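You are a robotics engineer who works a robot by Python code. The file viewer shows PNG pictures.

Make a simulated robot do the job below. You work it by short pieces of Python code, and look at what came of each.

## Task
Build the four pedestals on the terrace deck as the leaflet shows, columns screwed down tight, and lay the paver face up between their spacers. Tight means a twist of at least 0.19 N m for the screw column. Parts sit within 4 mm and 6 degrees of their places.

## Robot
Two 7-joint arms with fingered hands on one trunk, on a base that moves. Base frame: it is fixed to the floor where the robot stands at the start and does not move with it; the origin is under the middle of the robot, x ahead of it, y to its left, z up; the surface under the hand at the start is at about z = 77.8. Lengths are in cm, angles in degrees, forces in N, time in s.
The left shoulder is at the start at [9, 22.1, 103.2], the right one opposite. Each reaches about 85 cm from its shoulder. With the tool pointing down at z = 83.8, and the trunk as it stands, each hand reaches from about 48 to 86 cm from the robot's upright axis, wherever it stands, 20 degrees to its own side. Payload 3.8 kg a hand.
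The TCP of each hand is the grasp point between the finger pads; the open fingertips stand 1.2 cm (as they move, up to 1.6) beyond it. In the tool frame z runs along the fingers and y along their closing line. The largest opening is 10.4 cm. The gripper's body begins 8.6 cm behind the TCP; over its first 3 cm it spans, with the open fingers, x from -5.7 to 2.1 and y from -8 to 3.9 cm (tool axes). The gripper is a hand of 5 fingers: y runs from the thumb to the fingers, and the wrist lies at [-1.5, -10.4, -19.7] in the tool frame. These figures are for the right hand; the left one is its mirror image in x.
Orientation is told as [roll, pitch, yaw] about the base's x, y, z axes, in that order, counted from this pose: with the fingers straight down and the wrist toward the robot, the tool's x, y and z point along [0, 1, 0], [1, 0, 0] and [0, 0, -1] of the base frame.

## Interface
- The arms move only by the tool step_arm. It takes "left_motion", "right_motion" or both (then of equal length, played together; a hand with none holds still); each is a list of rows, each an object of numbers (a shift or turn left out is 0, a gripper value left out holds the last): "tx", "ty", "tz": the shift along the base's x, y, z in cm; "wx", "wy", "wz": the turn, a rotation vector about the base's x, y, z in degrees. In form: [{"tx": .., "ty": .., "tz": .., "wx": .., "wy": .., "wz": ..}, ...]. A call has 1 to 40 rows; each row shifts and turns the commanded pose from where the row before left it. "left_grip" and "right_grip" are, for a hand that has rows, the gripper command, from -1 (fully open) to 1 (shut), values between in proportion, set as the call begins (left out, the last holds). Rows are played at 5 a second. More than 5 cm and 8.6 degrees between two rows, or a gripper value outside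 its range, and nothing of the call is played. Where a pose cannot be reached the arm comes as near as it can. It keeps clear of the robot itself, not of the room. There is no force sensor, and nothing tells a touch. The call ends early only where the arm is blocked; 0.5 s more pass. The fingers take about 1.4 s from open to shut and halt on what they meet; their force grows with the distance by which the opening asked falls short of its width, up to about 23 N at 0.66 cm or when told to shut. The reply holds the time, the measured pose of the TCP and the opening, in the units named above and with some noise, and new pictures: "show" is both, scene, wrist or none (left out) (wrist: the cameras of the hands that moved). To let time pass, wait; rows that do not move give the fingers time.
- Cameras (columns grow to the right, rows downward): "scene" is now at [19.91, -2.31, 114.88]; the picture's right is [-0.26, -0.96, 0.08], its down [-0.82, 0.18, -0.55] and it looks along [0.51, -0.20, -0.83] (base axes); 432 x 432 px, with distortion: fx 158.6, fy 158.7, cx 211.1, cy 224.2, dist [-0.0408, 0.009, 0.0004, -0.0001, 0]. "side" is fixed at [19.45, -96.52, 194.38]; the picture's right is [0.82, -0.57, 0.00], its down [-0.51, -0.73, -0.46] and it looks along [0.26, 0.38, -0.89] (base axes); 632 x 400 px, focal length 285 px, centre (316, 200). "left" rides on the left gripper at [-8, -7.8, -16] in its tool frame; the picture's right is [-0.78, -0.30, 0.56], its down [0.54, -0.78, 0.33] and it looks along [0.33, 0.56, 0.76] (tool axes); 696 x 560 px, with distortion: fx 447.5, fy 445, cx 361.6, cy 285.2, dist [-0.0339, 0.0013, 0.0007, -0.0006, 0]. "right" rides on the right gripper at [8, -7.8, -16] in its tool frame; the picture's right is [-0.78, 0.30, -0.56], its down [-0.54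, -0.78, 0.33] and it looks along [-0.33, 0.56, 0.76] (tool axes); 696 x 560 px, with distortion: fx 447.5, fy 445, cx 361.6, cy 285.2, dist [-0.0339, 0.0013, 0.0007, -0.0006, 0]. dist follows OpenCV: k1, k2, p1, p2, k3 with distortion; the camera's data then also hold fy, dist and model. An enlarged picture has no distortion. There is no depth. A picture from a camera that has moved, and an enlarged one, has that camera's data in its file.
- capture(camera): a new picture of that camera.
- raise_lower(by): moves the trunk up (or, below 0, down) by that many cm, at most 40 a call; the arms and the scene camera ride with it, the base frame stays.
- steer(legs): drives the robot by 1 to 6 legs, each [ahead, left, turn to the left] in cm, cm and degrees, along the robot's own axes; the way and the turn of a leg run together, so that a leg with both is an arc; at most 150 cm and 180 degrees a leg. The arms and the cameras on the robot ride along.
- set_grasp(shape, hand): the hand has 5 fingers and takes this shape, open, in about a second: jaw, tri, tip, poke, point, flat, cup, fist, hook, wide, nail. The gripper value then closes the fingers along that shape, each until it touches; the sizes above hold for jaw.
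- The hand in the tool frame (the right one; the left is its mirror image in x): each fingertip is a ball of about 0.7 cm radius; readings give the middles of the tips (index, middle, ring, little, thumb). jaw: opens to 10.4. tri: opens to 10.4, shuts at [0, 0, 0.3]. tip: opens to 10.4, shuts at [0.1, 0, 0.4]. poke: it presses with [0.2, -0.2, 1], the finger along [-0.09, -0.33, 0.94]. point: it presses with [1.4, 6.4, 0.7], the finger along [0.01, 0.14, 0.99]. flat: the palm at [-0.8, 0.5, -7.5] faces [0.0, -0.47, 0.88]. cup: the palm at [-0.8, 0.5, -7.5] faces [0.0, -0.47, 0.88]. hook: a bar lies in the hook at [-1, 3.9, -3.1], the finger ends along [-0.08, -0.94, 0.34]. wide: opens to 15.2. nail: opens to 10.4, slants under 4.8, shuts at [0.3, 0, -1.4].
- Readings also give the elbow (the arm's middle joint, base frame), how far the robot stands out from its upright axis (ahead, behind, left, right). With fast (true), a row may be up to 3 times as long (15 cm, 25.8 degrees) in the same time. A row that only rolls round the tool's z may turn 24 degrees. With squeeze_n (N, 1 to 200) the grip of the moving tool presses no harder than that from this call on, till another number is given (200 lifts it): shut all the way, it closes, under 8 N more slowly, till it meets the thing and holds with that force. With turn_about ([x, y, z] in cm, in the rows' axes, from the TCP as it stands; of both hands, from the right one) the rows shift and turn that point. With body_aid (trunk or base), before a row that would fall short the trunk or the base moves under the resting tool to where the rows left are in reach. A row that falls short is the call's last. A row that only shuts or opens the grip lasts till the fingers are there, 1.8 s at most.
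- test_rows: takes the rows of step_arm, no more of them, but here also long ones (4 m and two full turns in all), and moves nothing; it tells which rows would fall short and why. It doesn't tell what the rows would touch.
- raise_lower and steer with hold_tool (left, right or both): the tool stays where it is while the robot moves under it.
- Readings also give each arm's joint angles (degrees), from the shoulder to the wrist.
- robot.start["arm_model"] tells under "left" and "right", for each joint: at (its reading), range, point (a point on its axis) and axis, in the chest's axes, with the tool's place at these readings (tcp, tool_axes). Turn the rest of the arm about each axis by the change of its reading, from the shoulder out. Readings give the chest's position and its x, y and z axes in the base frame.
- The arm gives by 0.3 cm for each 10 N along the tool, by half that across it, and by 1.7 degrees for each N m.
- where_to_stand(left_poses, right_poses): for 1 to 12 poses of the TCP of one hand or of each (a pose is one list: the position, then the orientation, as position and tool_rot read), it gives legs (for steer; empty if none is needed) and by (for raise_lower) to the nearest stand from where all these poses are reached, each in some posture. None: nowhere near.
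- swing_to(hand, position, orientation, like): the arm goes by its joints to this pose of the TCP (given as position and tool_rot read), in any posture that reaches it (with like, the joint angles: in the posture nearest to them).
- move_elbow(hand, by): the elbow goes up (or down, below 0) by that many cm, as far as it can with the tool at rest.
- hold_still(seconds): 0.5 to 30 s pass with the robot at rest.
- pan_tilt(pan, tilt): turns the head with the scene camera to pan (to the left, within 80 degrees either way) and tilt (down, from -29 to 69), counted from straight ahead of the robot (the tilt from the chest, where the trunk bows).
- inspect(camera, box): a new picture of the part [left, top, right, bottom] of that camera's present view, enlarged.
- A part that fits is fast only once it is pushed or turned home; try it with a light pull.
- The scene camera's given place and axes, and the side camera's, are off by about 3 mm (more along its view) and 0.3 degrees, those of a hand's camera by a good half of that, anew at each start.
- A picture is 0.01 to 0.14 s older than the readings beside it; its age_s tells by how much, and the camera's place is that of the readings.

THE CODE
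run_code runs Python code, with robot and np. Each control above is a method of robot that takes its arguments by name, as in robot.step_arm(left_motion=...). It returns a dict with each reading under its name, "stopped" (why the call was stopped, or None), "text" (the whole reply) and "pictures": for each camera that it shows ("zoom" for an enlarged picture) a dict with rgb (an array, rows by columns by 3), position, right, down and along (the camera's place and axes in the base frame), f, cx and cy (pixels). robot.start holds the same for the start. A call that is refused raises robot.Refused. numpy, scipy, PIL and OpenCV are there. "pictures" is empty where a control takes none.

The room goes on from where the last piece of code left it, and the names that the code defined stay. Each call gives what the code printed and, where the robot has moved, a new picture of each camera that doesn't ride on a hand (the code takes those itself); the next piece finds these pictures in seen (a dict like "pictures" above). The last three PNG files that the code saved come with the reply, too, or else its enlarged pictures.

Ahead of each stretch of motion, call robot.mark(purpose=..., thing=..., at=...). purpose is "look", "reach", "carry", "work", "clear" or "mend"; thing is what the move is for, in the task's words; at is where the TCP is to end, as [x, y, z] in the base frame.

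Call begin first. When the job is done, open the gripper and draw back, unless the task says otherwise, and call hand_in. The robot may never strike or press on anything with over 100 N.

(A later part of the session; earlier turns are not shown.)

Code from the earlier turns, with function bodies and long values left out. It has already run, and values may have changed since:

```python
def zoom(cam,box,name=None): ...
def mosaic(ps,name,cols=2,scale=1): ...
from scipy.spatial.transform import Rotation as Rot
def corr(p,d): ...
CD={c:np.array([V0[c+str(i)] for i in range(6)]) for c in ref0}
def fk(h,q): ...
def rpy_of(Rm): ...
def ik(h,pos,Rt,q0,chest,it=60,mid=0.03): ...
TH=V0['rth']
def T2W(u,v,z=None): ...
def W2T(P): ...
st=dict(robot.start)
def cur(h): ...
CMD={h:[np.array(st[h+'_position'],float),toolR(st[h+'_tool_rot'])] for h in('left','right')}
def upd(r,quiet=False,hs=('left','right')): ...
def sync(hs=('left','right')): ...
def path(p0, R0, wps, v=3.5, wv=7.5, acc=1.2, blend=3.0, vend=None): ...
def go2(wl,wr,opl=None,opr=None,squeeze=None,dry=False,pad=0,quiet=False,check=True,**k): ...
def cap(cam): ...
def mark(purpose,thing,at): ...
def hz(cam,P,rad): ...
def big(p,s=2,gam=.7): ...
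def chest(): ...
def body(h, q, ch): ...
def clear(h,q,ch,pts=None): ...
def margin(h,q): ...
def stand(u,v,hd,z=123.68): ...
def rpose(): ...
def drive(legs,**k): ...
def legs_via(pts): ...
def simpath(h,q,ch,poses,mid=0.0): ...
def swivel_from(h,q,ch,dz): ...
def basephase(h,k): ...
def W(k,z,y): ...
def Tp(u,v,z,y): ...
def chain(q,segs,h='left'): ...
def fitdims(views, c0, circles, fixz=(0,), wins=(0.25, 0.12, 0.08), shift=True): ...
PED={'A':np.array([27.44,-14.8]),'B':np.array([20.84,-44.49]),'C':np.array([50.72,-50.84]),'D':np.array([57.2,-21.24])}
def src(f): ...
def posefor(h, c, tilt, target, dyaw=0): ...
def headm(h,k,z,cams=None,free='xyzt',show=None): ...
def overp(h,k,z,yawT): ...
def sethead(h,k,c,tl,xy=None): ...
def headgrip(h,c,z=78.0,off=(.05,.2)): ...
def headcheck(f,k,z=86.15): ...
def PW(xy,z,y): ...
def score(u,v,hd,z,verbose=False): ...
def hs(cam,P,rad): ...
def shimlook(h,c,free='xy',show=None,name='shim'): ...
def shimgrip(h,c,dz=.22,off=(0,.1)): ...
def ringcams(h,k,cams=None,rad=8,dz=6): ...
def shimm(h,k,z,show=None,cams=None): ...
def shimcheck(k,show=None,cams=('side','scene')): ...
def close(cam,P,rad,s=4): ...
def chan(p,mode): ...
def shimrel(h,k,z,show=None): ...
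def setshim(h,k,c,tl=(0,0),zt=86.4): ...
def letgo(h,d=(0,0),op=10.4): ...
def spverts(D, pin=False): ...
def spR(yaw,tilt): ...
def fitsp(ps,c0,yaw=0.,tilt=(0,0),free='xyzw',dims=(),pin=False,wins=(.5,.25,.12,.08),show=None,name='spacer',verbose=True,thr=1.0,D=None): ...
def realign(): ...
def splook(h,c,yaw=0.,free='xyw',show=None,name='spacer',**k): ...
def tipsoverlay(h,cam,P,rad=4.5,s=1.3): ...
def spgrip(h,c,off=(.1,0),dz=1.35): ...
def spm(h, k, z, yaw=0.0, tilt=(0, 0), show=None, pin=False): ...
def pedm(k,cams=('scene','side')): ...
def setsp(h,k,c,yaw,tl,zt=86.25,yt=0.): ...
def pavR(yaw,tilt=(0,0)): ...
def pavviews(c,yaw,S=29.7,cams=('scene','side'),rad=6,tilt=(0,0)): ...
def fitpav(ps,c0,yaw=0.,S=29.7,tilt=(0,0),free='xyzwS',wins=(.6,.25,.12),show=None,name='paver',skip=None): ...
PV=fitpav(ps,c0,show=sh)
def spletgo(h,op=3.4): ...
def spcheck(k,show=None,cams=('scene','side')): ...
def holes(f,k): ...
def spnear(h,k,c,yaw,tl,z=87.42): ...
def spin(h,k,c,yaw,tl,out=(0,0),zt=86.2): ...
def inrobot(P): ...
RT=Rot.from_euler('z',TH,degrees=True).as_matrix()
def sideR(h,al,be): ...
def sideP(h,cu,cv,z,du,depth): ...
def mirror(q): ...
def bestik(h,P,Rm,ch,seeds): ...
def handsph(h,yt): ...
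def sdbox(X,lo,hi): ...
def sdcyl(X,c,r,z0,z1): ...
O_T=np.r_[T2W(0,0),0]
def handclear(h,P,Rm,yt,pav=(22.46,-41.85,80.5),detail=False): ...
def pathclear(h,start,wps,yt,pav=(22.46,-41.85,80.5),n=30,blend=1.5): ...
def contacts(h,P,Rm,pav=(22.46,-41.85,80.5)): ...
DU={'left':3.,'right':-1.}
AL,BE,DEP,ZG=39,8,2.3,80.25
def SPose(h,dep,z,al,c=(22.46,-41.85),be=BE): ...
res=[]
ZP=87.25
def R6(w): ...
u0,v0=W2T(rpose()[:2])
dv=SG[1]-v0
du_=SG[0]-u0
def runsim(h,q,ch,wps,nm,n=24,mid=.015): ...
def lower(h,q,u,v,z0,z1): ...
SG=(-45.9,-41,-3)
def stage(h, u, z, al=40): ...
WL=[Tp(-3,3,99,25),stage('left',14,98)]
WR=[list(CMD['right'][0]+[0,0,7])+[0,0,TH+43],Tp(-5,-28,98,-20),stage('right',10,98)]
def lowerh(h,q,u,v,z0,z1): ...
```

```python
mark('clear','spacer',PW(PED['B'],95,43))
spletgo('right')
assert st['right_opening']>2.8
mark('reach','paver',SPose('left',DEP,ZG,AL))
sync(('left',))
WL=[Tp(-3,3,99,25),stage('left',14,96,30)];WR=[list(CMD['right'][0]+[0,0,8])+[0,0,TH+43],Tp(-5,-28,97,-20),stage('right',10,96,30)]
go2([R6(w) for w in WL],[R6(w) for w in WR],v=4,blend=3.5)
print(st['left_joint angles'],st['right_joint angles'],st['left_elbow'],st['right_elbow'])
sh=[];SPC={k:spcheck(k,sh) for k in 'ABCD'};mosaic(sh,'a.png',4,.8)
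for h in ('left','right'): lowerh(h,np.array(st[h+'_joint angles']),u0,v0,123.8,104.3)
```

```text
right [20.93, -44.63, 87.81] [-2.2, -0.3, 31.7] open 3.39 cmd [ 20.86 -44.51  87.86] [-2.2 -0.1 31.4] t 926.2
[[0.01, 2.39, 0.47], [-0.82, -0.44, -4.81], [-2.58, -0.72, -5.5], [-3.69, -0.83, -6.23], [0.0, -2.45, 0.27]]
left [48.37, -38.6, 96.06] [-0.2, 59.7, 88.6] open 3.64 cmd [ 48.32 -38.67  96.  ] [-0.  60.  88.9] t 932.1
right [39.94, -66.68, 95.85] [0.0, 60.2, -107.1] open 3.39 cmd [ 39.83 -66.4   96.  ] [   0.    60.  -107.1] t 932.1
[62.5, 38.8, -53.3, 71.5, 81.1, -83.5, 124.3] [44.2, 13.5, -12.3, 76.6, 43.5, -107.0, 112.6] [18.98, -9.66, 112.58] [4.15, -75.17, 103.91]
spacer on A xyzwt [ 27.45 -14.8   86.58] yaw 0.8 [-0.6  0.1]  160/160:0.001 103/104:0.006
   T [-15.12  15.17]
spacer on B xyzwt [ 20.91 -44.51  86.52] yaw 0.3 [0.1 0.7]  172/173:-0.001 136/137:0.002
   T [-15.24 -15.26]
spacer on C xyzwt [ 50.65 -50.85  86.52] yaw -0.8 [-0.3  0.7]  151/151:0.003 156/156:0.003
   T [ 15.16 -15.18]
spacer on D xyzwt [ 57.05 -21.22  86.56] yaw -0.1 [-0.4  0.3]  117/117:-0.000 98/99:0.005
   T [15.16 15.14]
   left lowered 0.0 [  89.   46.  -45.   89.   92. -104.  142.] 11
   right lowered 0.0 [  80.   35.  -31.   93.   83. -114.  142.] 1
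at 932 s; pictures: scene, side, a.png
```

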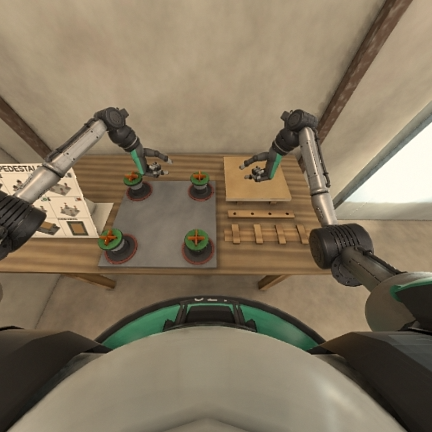

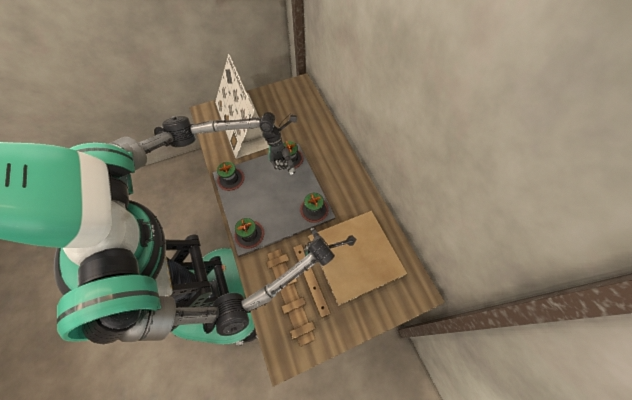

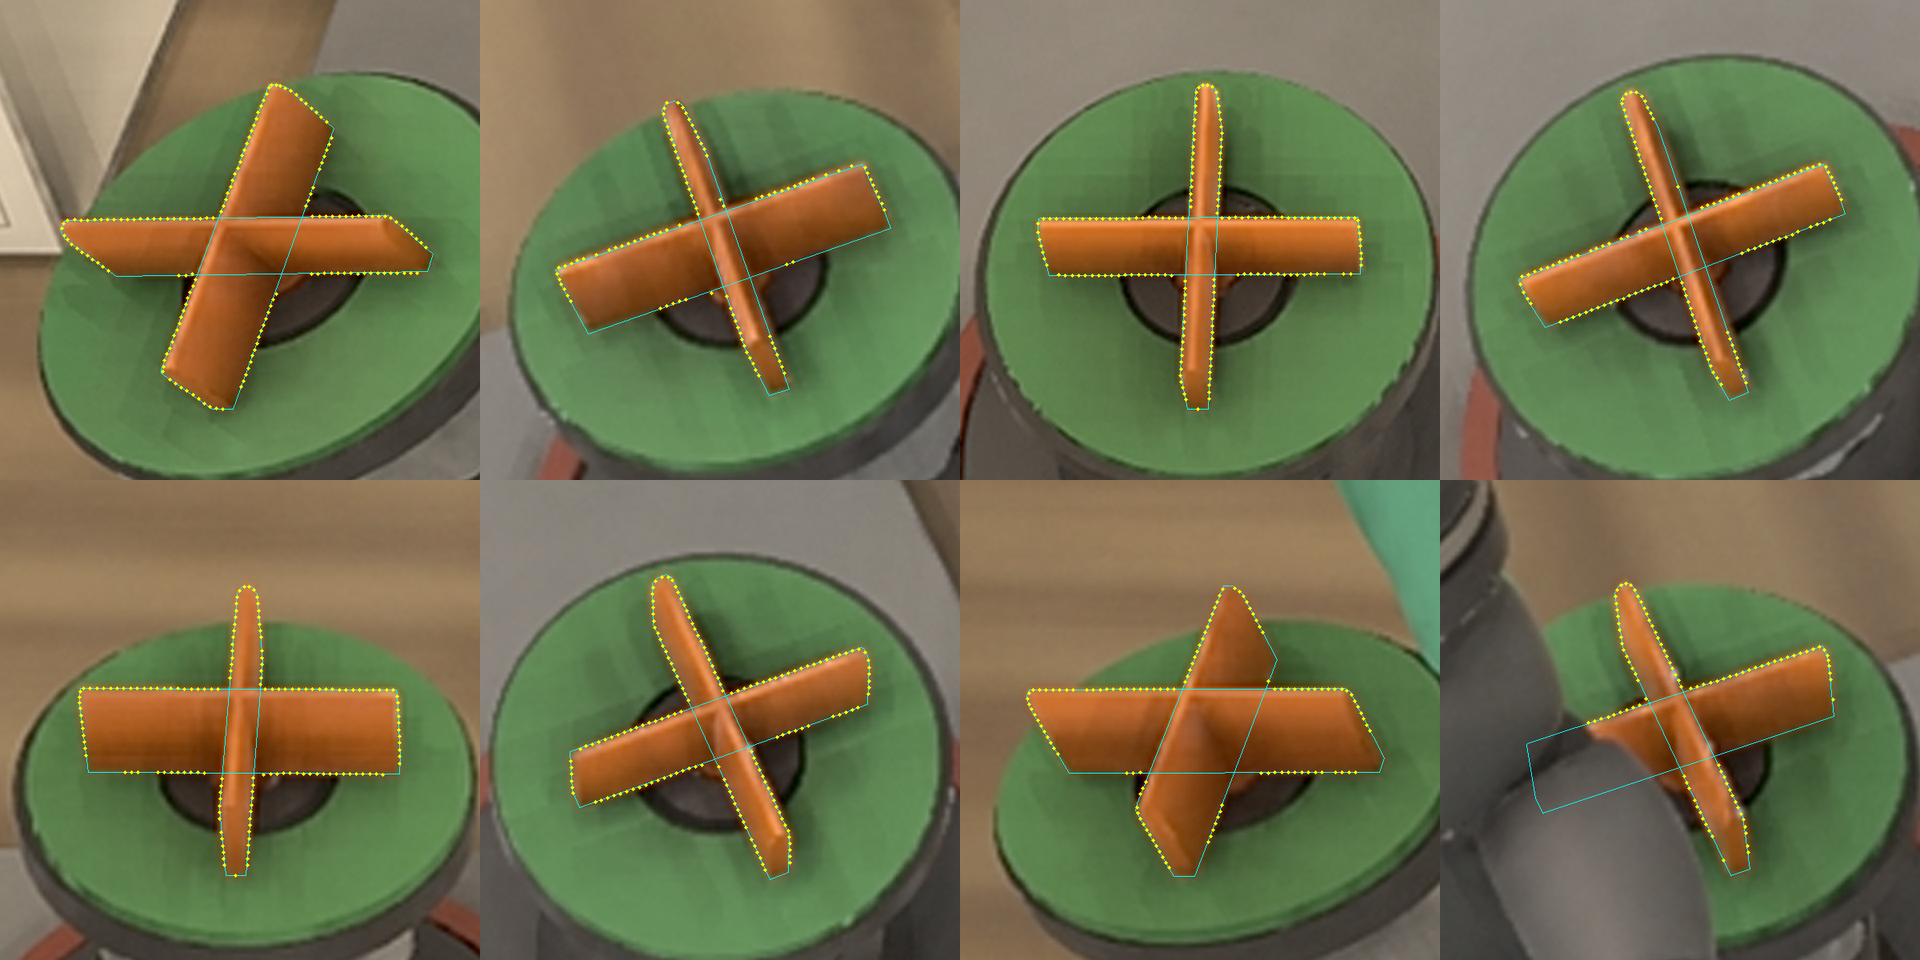

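View /workdir/runs/start0/a.png

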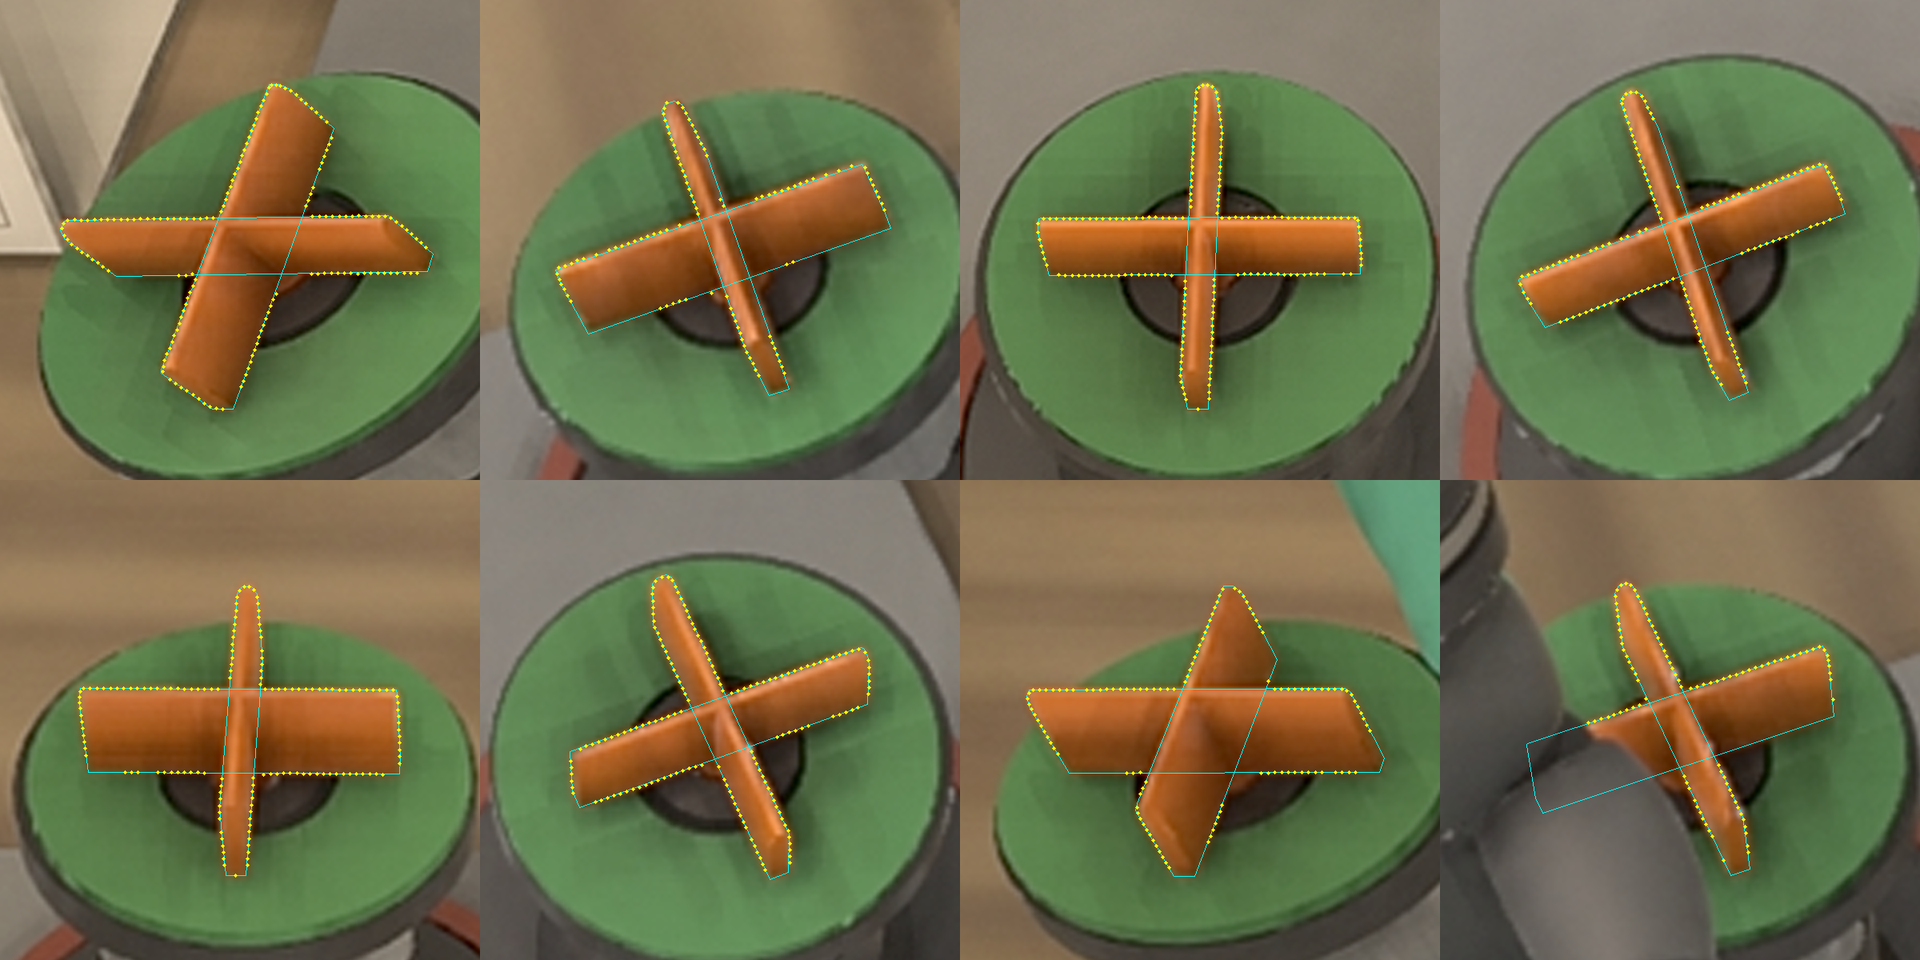

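```python
def armclear(h,q,ch):
    B=[b for b in body(h,q,ch) if b[2] in('upper','fore','elbow')];X=(np.array([b[0] for b in B])-O_T)@RT;r=np.array([b[1] for b in B]);D={'table':sdbox(X,[-23.7,-71.4,70],[47,71.4,77.8])}
    for k,c in zip('ABCD',((-15.2,15.2),(-15.2,-15.2),(15.2,-15.2),(15.2,15.2))): D[k]=np.minimum(sdcyl(X,c,4.2,77,86.5),sdcyl(X,c,2.8,86,88.25))
    return min((round(float((v-r).min()),1),k,B[int(np.argmin(v-r))][2]) for k,v in D.items())
for h in ('left','right'):
  for up in (0,5,10):
    q=np.array(st[h+'_joint angles'])
    if up: q=swivel_from(h,q,chest(),up)
    P,Rw=cur(h)
    for mid in (0,.015):
        qq=q.copy();m=99;cl=[]
        for z in np.linspace(123.8,104.3,10): c2=stand(u0,v0,0,z);qq,e,J=ik(h,P,Rw,qq,c2,mid=mid);m=min(m,margin(h,qq));cl.append(armclear(h,qq,c2))
        dr=min(armclear(h,qq,stand(u0+(SG[0]-u0)*t,v0+(SG[1]-v0)*t,SG[2]*t,104.3)) for t in np.linspace(0,1,8))
        print(h,up,mid,qq.round(),round(m),'elbow',np.r_[W2T(J[3][:2]),J[3][2]].round(),min(cl),dr,clear(h,qq,c2))
```

```text
left 0 0 [  87.   45.  -42.   90.   90. -106.  142.] 9 elbow [-18.  21.  98.] (3.3, 'A', 'elbow') (2.6, 'A', 'elbow') (11.9, 'elbow')
left 0 0.015 [  89.   46.  -45.   90.   92. -104.  142.] 11 elbow [-18.  21.  99.] (4.1, 'A', 'elbow') (3.4, 'A', 'elbow') (12.4, 'elbow')
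left 5 0 [105.  53. -68.  90. 104. -93. 140.] 22 elbow [-20.  23. 104.] (9.8, 'A', 'elbow') (8.4, 'A', 'elbow') (13.6, 'fore')
left 5 0.015 [103.  53. -66.  90. 103. -94. 140.] 21 elbow [-20.  23. 103.] (9.3, 'A', 'elbow') (8.0, 'A', 'elbow') (13.5, 'fore')
left 10 0 [124.  55. -95.  90. 116. -83. 137.] 32 elbow [-21.  24. 109.] (15.0, 'A', 'elbow') (13.6, 'A', 'elbow') (14.9, 'fore')
left 10 0.015 [117.  55. -85.  90. 111. -87. 138.] 28 elbow [-21.  24. 107.] (13.2, 'A', 'elbow') (11.7, 'A', 'elbow') (14.4, 'fore')
right 0 0 [  80.   36.  -32.   94.   84. -113.  142.] 2 elbow [-17. -58.  95.] (9.8, 'table', 'elbow') (9.8, 'table', 'elbow') (56.7, 'hand')
right 0 0.015 [  79.   35.  -31.   94.   83. -114.  142.] 1 elbow [-16. -58.  94.] (9.4, 'table', 'elbow') (9.4, 'table', 'elbow') (56.7, 'hand')
right 5 0 [  79.   34.  -29.   94.   82. -115.  142.] 0 elbow [-16. -58.  94.] (9.0, 'table', 'elbow') (9.0, 'table', 'elbow') (56.7, 'hand')
right 5 0.015 [  82.   38.  -35.   94.   86. -111.  143.] 4 elbow [-17. -59.  95.] (10.5, 'table', 'elbow') (10.5, 'table', 'elbow') (56.7, 'hand')
right 10 0 [  92.   46.  -51.   94.   96. -101.  142.] 14 elbow [-18. -62.  99.] (14.6, 'table', 'elbow') (14.6, 'table', 'elbow') (56.7, 'hand')
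right 10 0.015 [  93.   46.  -53.   94.   97. -100.  142.] 15 elbow [-18. -62. 100.] (15.1, 'table', 'elbow') (15.1, 'table', 'elbow') (56.7, 'hand')
at 932 s; pictures: none, as the robot has not moved
```

```python
mark('reach','paver',SPose('left',DEP,ZG,AL))
upd(robot.move_elbow(hand='left',by=7),quiet=True);upd(robot.move_elbow(hand='right',by=13),quiet=True)
print(st['left_joint angles'],st['right_joint angles'],st['left_elbow'],st['right_elbow'])
assert st['left_elbow'][2]>117 and st['right_elbow'][2]>111
r=upd(robot.raise_lower(by=-19.5,hold_tool='both'));print(r['text'][:300])
print(st['chest position'],st['left_joint angles'],st['right_joint angles'],st['left_elbow'],st['right_elbow'],st['stands out'],st['trunk travel left (down, up)'])
print([armclear(h,np.array(st[h+'_joint angles']),chest()) for h in ('left','right')])
```

```text
[81.7, 44.2, -86.4, 71.5, 102.3, -69.4, 123.8] [73.2, 41.9, -73.9, 76.4, 93.8, -74.9, 124.8] [19.96, -8.38, 118.98] [3.21, -86.34, 116.24]
left [48.49, -38.55, 96.22] [-0.5, 59.7, 88.3] open 3.64 cmd [ 48.32 -38.67  96.  ] [-0.  60.  88.9] t 938.8
right [39.9, -66.85, 96.16] [0.2, 60.1, -106.9] open 3.37 cmd [ 39.83 -66.4   96.  ] [   0.    60.  -107.1] t 938.8
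clock: 938.8
left_position: [48.49, -38.55, 96.22]
left_tool_rot: [-0.5, 59.7, 88.3]
left_opening: 3.64
left_shape: tip
left_fingertips: [[-0.06, 2.41, 0.41], [0.9, -0.47, -4.65], [2.5, -0.68, -5.47], [3.65, -0.79, -6.21], [-0.01, -2.46, 0.33]]
left_joint angles: [111.7, 54.0, -74.7, 89.6, 107.6, -9
[-7.61, -43.68, 103.34] [111.7, 54.0, -74.7, 89.6, 107.6, -91.6, 140.0] [100.8, 49.1, -60.2, 93.9, 102.4, -97.2, 142.3] [24.26, -5.62, 104.28] [8.1, -90.38, 101.33] [61.1, 38.9, 51.3, 50.2] [-11.4, 34.2]
[(10.6, 'A', 'elbow'), (16.5, 'table', 'elbow')]
at 939 s; pictures: scene, side
```

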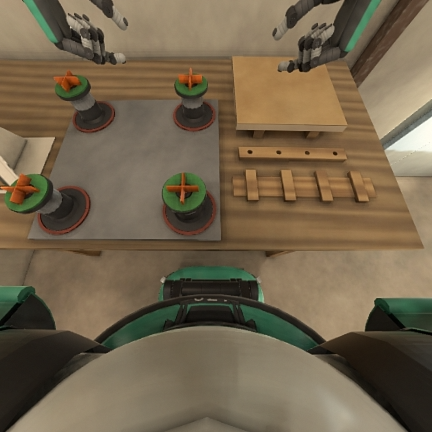

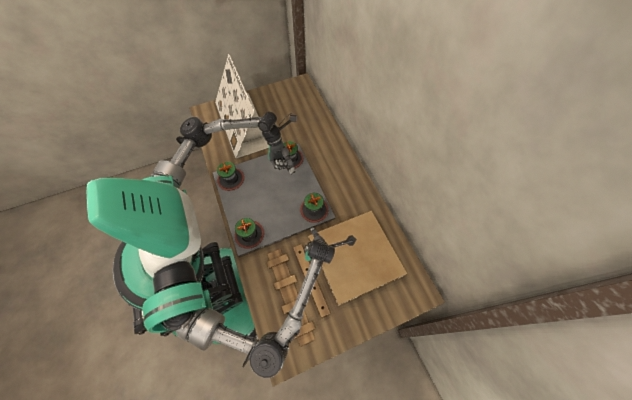

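```python
legs=legs_via([SG]);print(legs);drive(legs)
upd(robot.pan_tilt(pan=0,tilt=32),quiet=True)
for h in ('left','right'): upd(robot.set_grasp(shape='jaw',hand=h),quiet=True);print(st[h+'_fingertips'])
sync()
for h in ('left','right'): print(h,np.r_[W2T(cur(h)[0][:2]),cur(h)[0][2]].round(1),rpy_of(cur(h)[1]).round(1),rpy_of(sideR(h,30,BE)).round(1))
```

```text
[[3.4, -20.4, -3.1]]
robot [-14.79, -63.45, -15.6] T [-46.1 -41.3] -3.4 chest [-9.24, -64.81, 103.26] t 940.5
  left [46.94, -62.96, 96.02] [-0.4, 59.7, 85.3] [111.6, 54.0, -74.7, 89.7, 107.6, -91.5, 140.1]
  right [36.71, -90.46, 96.06] [0.2, 60.0, -110.0] [100.7, 49.1, -60.3, 94.0, 102.4, -97.1, 142.3]
[[-0.61, 5.74, 0.32], [1.02, 5.15, 0.4], [2.83, 5.14, 0.15], [4.3, 4.83, -1.3], [0.01, -5.9, 0.25]]
[[0.5, 5.67, 0.32], [-1.11, 5.55, 0.42], [-2.77, 5.23, 0.23], [-4.44, 4.71, -1.42], [0.01, -5.9, 0.2]]
left [ 14.  -27.9  96. ] [-0.3 59.6 85.3] [ 0.  60.  85.8]
right [ 10.1 -57.   95.9] [  -0.    60.1 -110. ] [   0.    60.  -110.2]
at 944 s; pictures: scene, side
```

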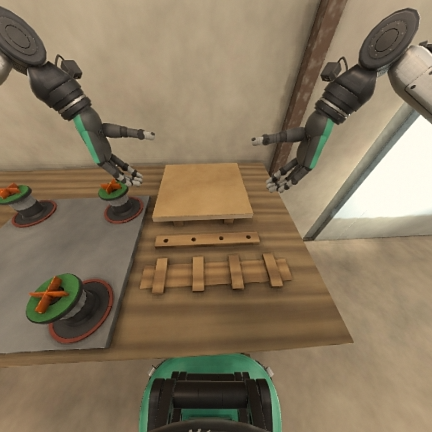

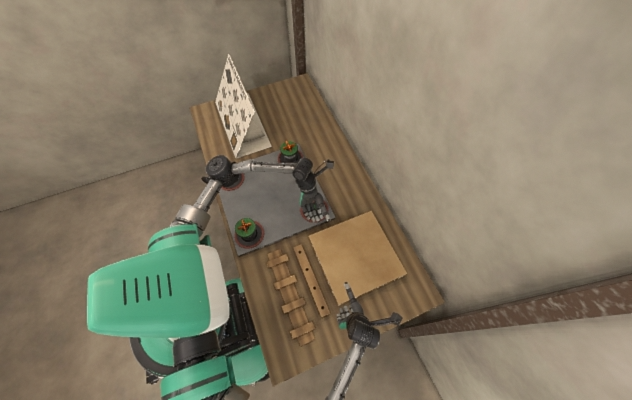

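```python
def both(seq,c=(22.46,-41.85),off={'left':np.zeros(3),'right':np.zeros(3)}):
    out=[]
    for h in ('left','right'):
        ws=[]
        for s in seq:
            w=SPose(h,*s,c=c);w[:3]=list(np.array(w[:3])+off[h]);ws.append(w)
        out.append(ws)
    return out
wl,wr=both([(.5,94,42),(.5,85.5,44)])
print(pathclear('left',[*CMD['left'][0],CMD['left'][1]],wl,5.9,blend=3),pathclear('left',[*CMD['left'][0],CMD['left'][1]],wl,3.4,blend=3))
go2(wl,wr,opl=5.4,opr=5.4,squeeze=200,v=2.2,blend=3,pad=2)
print(st['left_fingertips'],st['right_fingertips'],st['left_joint angles'],st['right_joint angles'])
realign()
c0=PV['c'];ps=pavviews(c0,0);f=fitpav(ps,c0,0,PV['S'],free='xyzw')
for h in ('left','right'):
    q=[corr(zoom(h,[0,0,696,560]),CD[h])];g=fitpav(q,c0,0,PV['S'],free='xyw',name=h)
mosaic([big(hs('scene',np.r_[T2W(24,-26),82],9),2),big(hs('scene',np.r_[T2W(21,-58),82],9),2),big(cap('left'),1.25),big(cap('right'),1.25)],'a.png',2)
```

```text
{'table': (4.08, 'idx', 29), 'deck': (2.99, 'ring', 29), 'paver': (2.4, 'mid', 26), 'C': (1.94, 'lit', 26)} {'table': (5.88, 'idx', 29), 'deck': (5.01, 'mid', 29), 'paver': (1.19, 'mid', 29), 'C': (2.45, 'lit', 29)}
left [58.12, -64.98, 85.5] [-0.2, 46.2, 85.5] open 5.3 cmd [ 58.11 -65.06  85.5 ] [ 0.  46.  85.8] t 949.8
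right [48.0, -92.21, 85.49] [0.1, 46.0, -110.3] open 5.38 cmd [ 48.13 -92.29  85.5 ] [   0.    46.  -110.2] t 949.8
[[-0.61, 3.42, 0.32], [1.14, 3.45, 0.32], [2.67, 3.59, 0.09], [4.34, 3.65, -1.19], [-0.01, -3.48, 0.23]] [[0.65, 3.45, 0.44], [-1.09, 3.42, 0.41], [-2.68, 3.5, -0.03], [-4.27, 3.74, -1.17], [-0.01, -3.48, 0.35]] [108.2, 29.1, -83.0, 51.0, 93.7, -91.3, 123.2] [102.2, 25.5, -71.8, 58.9, 84.8, -95.9, 127.4]
scene A need at least one array to concatenate
scene B [-0.13  0.24  0.  ] 66
scene C [-0.12  0.21  0.  ] 69
scene D [-0.14  0.22  0.  ] 69
scene [-0.13  0.22  0.  ]
side A [ 0.02 -0.01  0.  ] 39
side B [0.01 0.05 0.  ] 67
side C [0.05 0.04 0.  ] 65
side D [0.05 0.06 0.  ] 64
side [0.05 0.05 0.  ]
paver xyzw T [ 22.49 -41.84] z 81.39 yaw 0.03  S 29.652
     +u 82:-0.002 +v 127:-0.013 -u 76:0.011 -v 124:0.018
     +u 103:0.013 +v 146:0.029 -u 97:0.003 -v 126:-0.003
left xyw T [ 22.86 -42.09] z 81.48 yaw 0.17  S 29.652
     +u 28:0.006 +v 47:0.000 -u 16:0.067
right xyw T [ 22.72 -41.9 ] z 81.48 yaw -0.02  S 29.652
     -u 29:0.002 -v 58:0.000
at 950 s; pictures: scene, side, a.png
```

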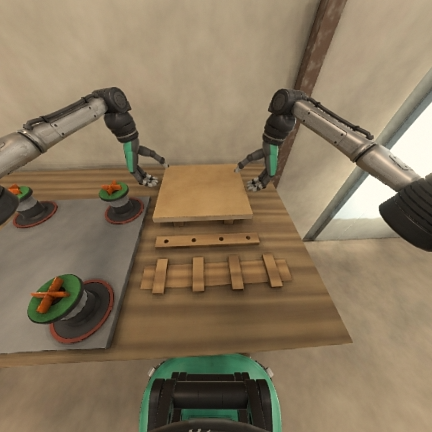

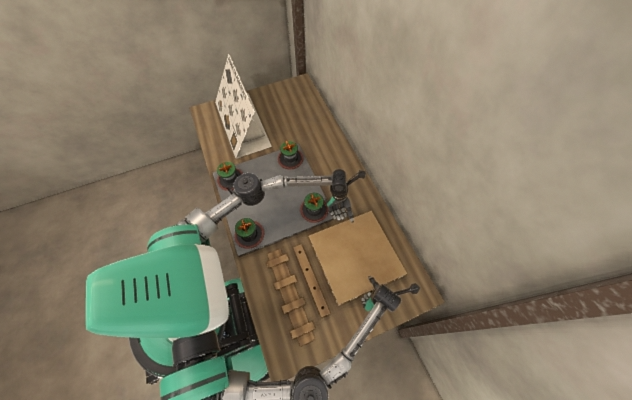

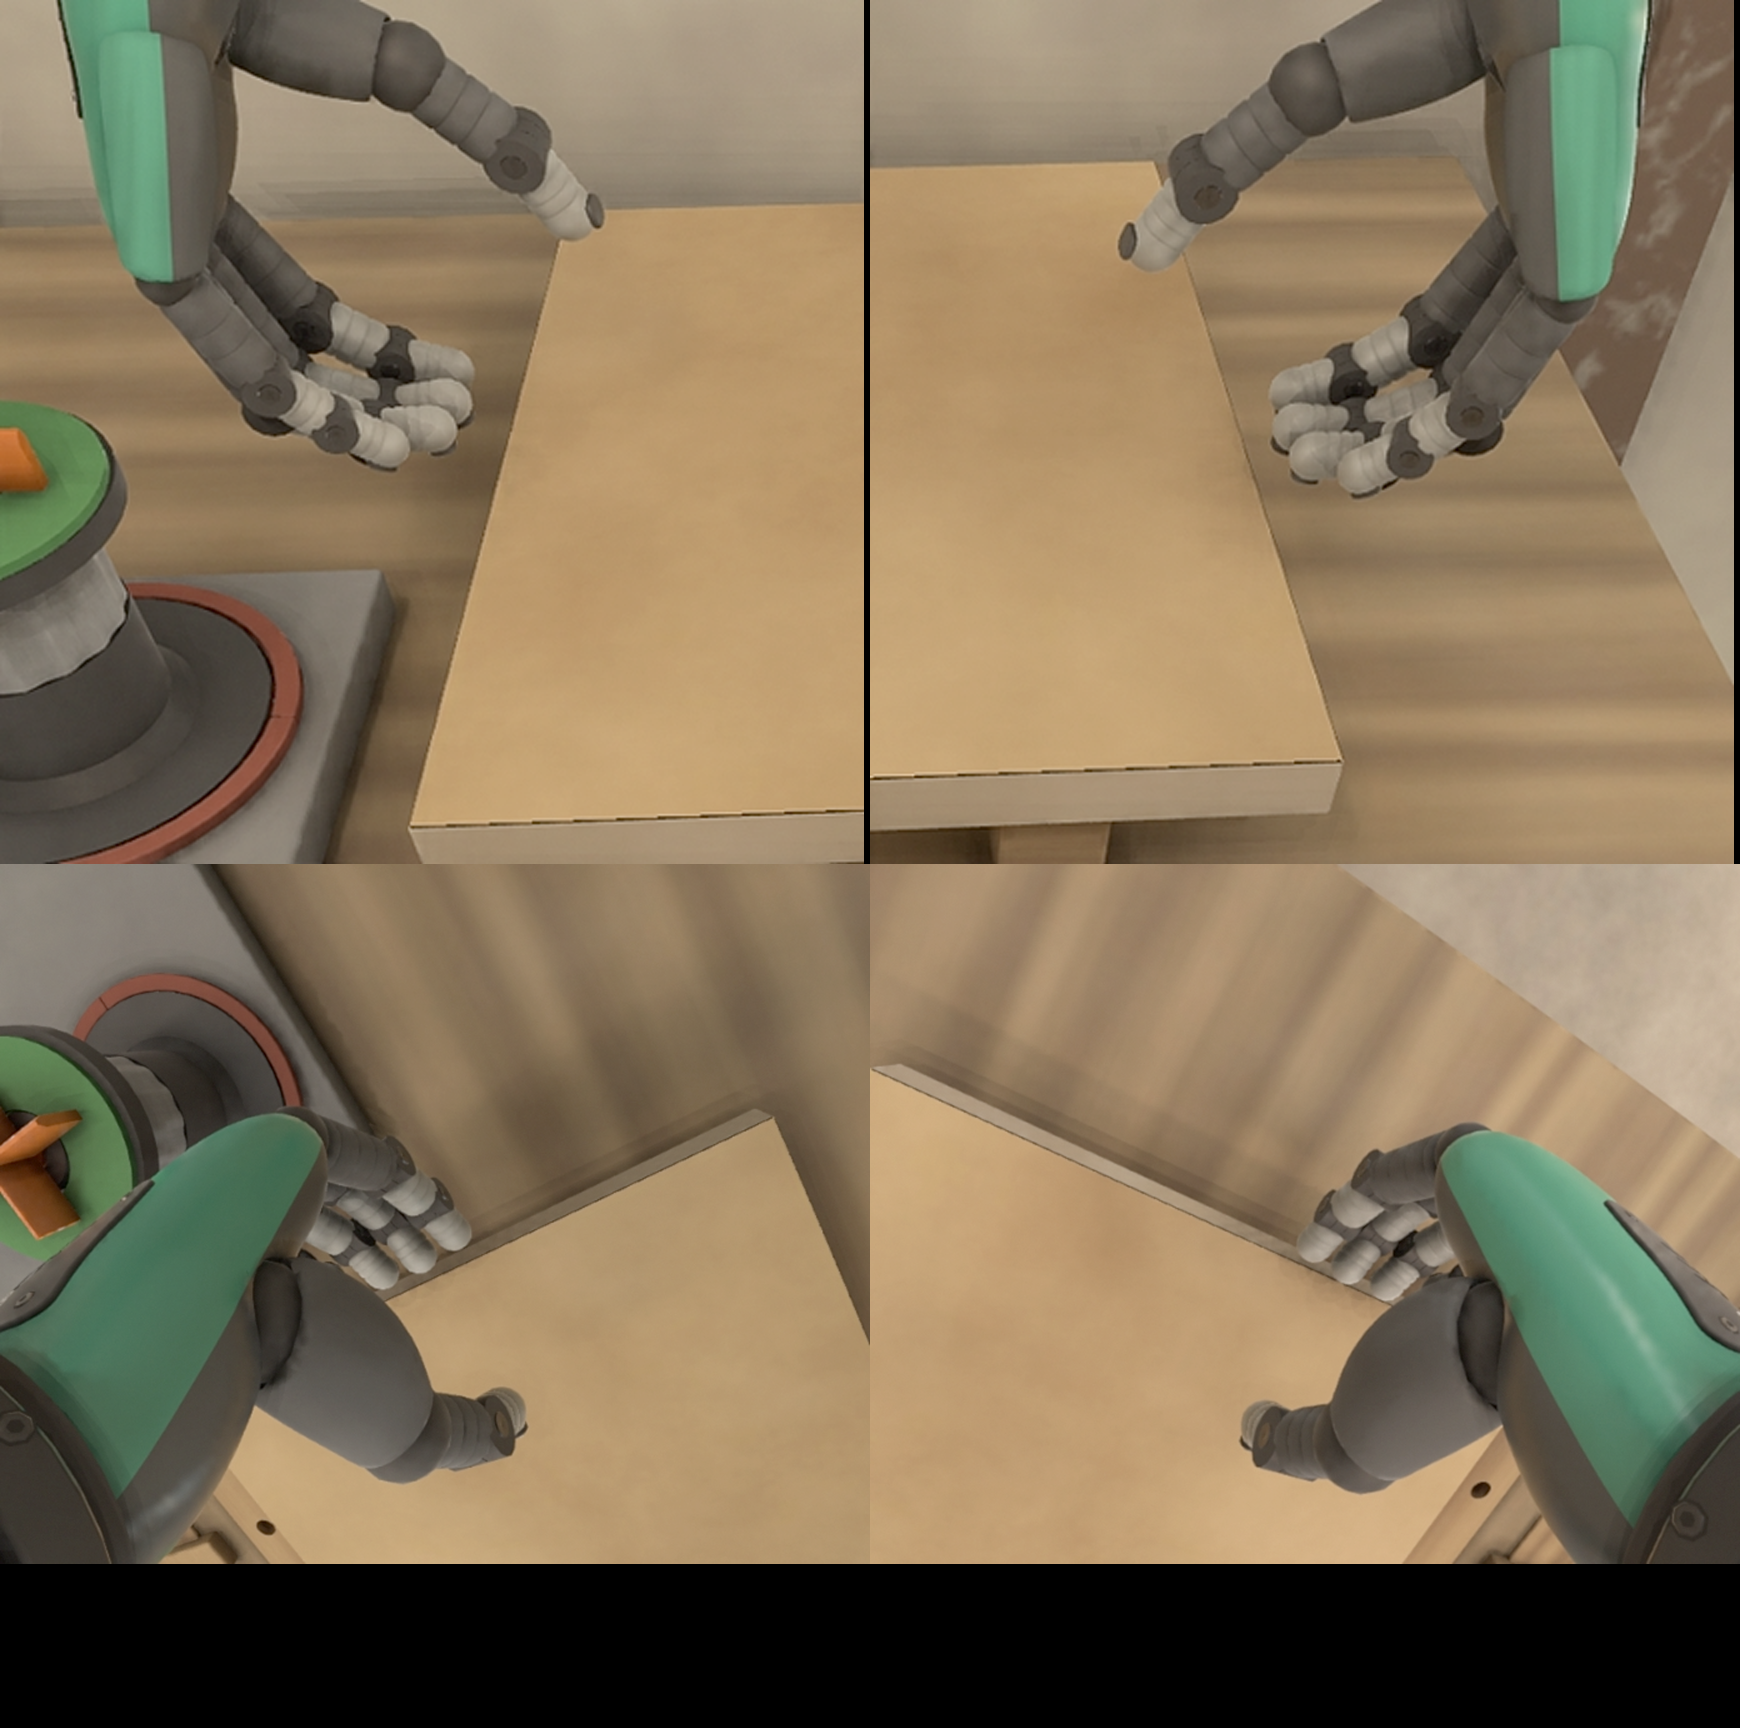

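View /workdir/runs/start0/a.png

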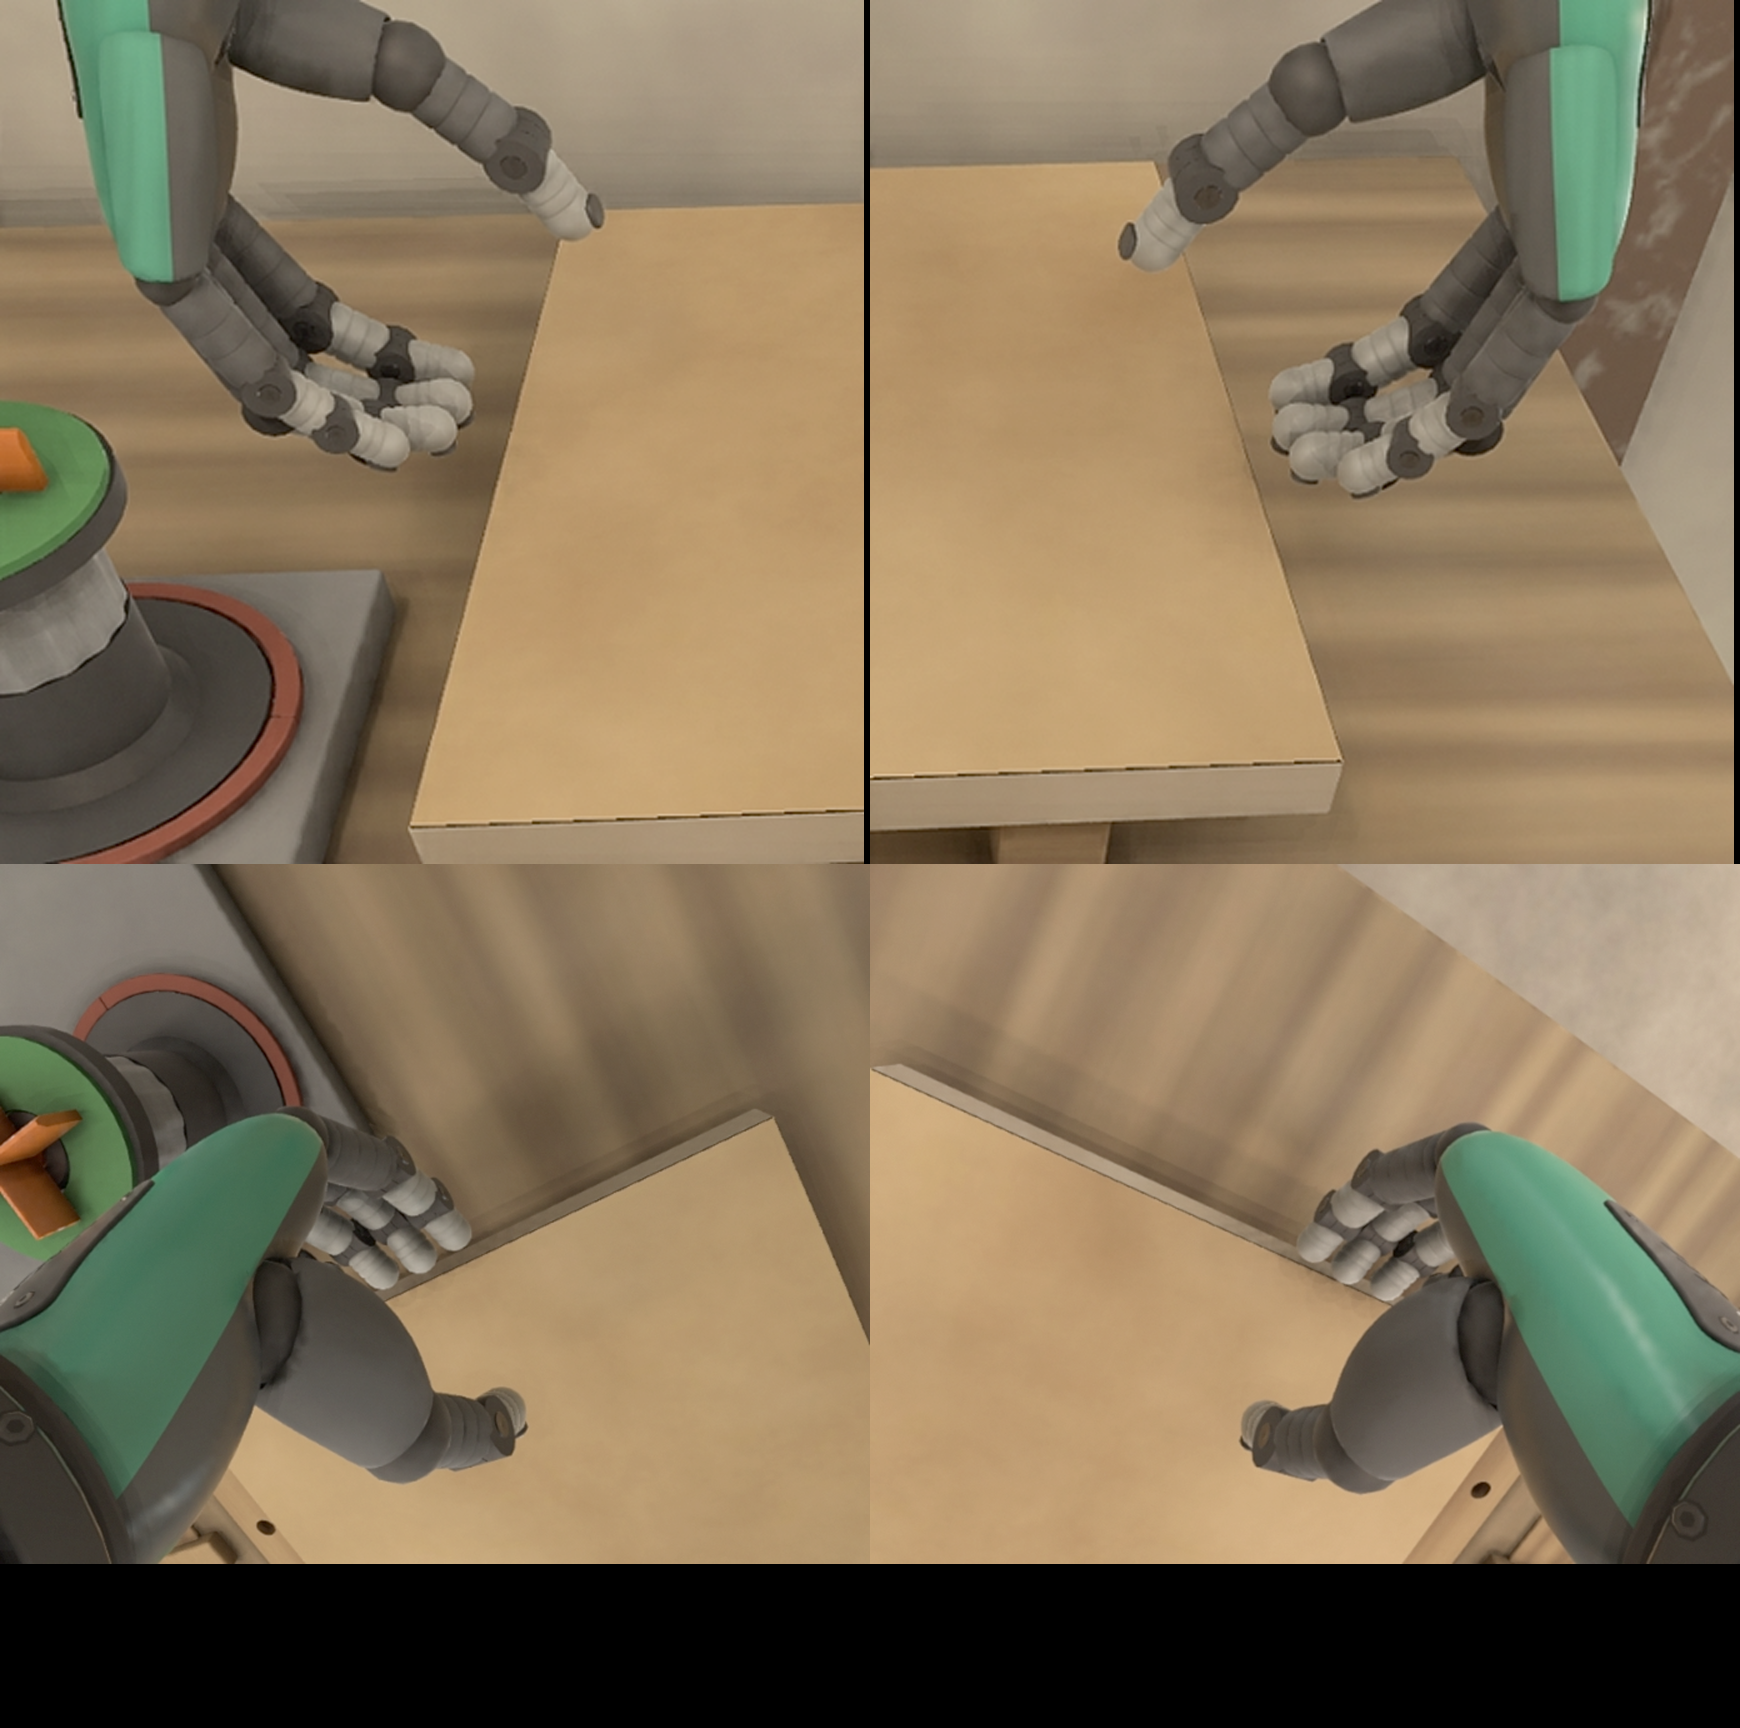

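```python
CP=(22.75,-42.0)
wl,wr=both([(.55,80.6,44),(DEP,ZG,AL)],c=CP)
go2(wl,wr,v=1.0,acc=.4,blend=.7,pad=1)
print(st['left_fingertips'],st['right_fingertips'],st['left_joint angles'],st['right_joint angles'])
def pavlook(z=81):
    t=W2T(cur('left')[0][:2]);t2=W2T(cur('right')[0][:2]);z=cur('left')[0][2]
    mosaic([big(hs('scene',np.r_[T2W(t[0]-2,t[1]+2),z],7),1.8),big(hs('scene',np.r_[T2W(t2[0]-2,t2[1]-2),z],7),1.8),big(hz('left',cur('left')[0],7),1.1),big(hz('right',cur('right')[0],7),1.1)],'a.png',2)
pavlook()
f=fitpav(pavviews(c0,0,cams=('side',)),c0,0,PV['S'],free='xyw');spcheck('C');
```

```text
left [57.96, -67.01, 80.28] [-0.1, 50.9, 85.9] open 5.33 cmd [ 57.98 -67.03  80.25] [ 0.  51.  85.8] t 952.3
right [48.81, -90.59, 80.15] [-0.2, 50.9, -110.5] open 5.38 cmd [ 48.76 -90.74  80.25] [   0.    51.  -110.2] t 952.3
[[-0.61, 3.42, 0.32], [1.14, 3.45, 0.32], [2.67, 3.59, 0.09], [4.34, 3.65, -1.19], [-0.01, -3.48, 0.23]] [[0.65, 3.45, 0.44], [-1.09, 3.42, 0.41], [-2.68, 3.5, -0.03], [-4.27, 3.74, -1.17], [-0.01, -3.48, 0.35]] [103.0, 29.2, -83.6, 51.5, 96.0, -83.4, 123.0] [96.9, 25.8, -72.5, 59.0, 86.6, -88.0, 126.3]
paver xyw T [ 22.47 -41.84] z 81.48 yaw 0.01  S 29.652
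     +u 103:-0.002 +v 144:0.009 -u 97:-0.003 -v 129:0.013
spacer on C xyzwt [ 50.67 -50.84  86.46] yaw -0.7 [-0.1  0.1]  144/144:0.006 156/157:0.006
   T [ 15.19 -15.16]
at 952 s; pictures: scene, side, a.png
```

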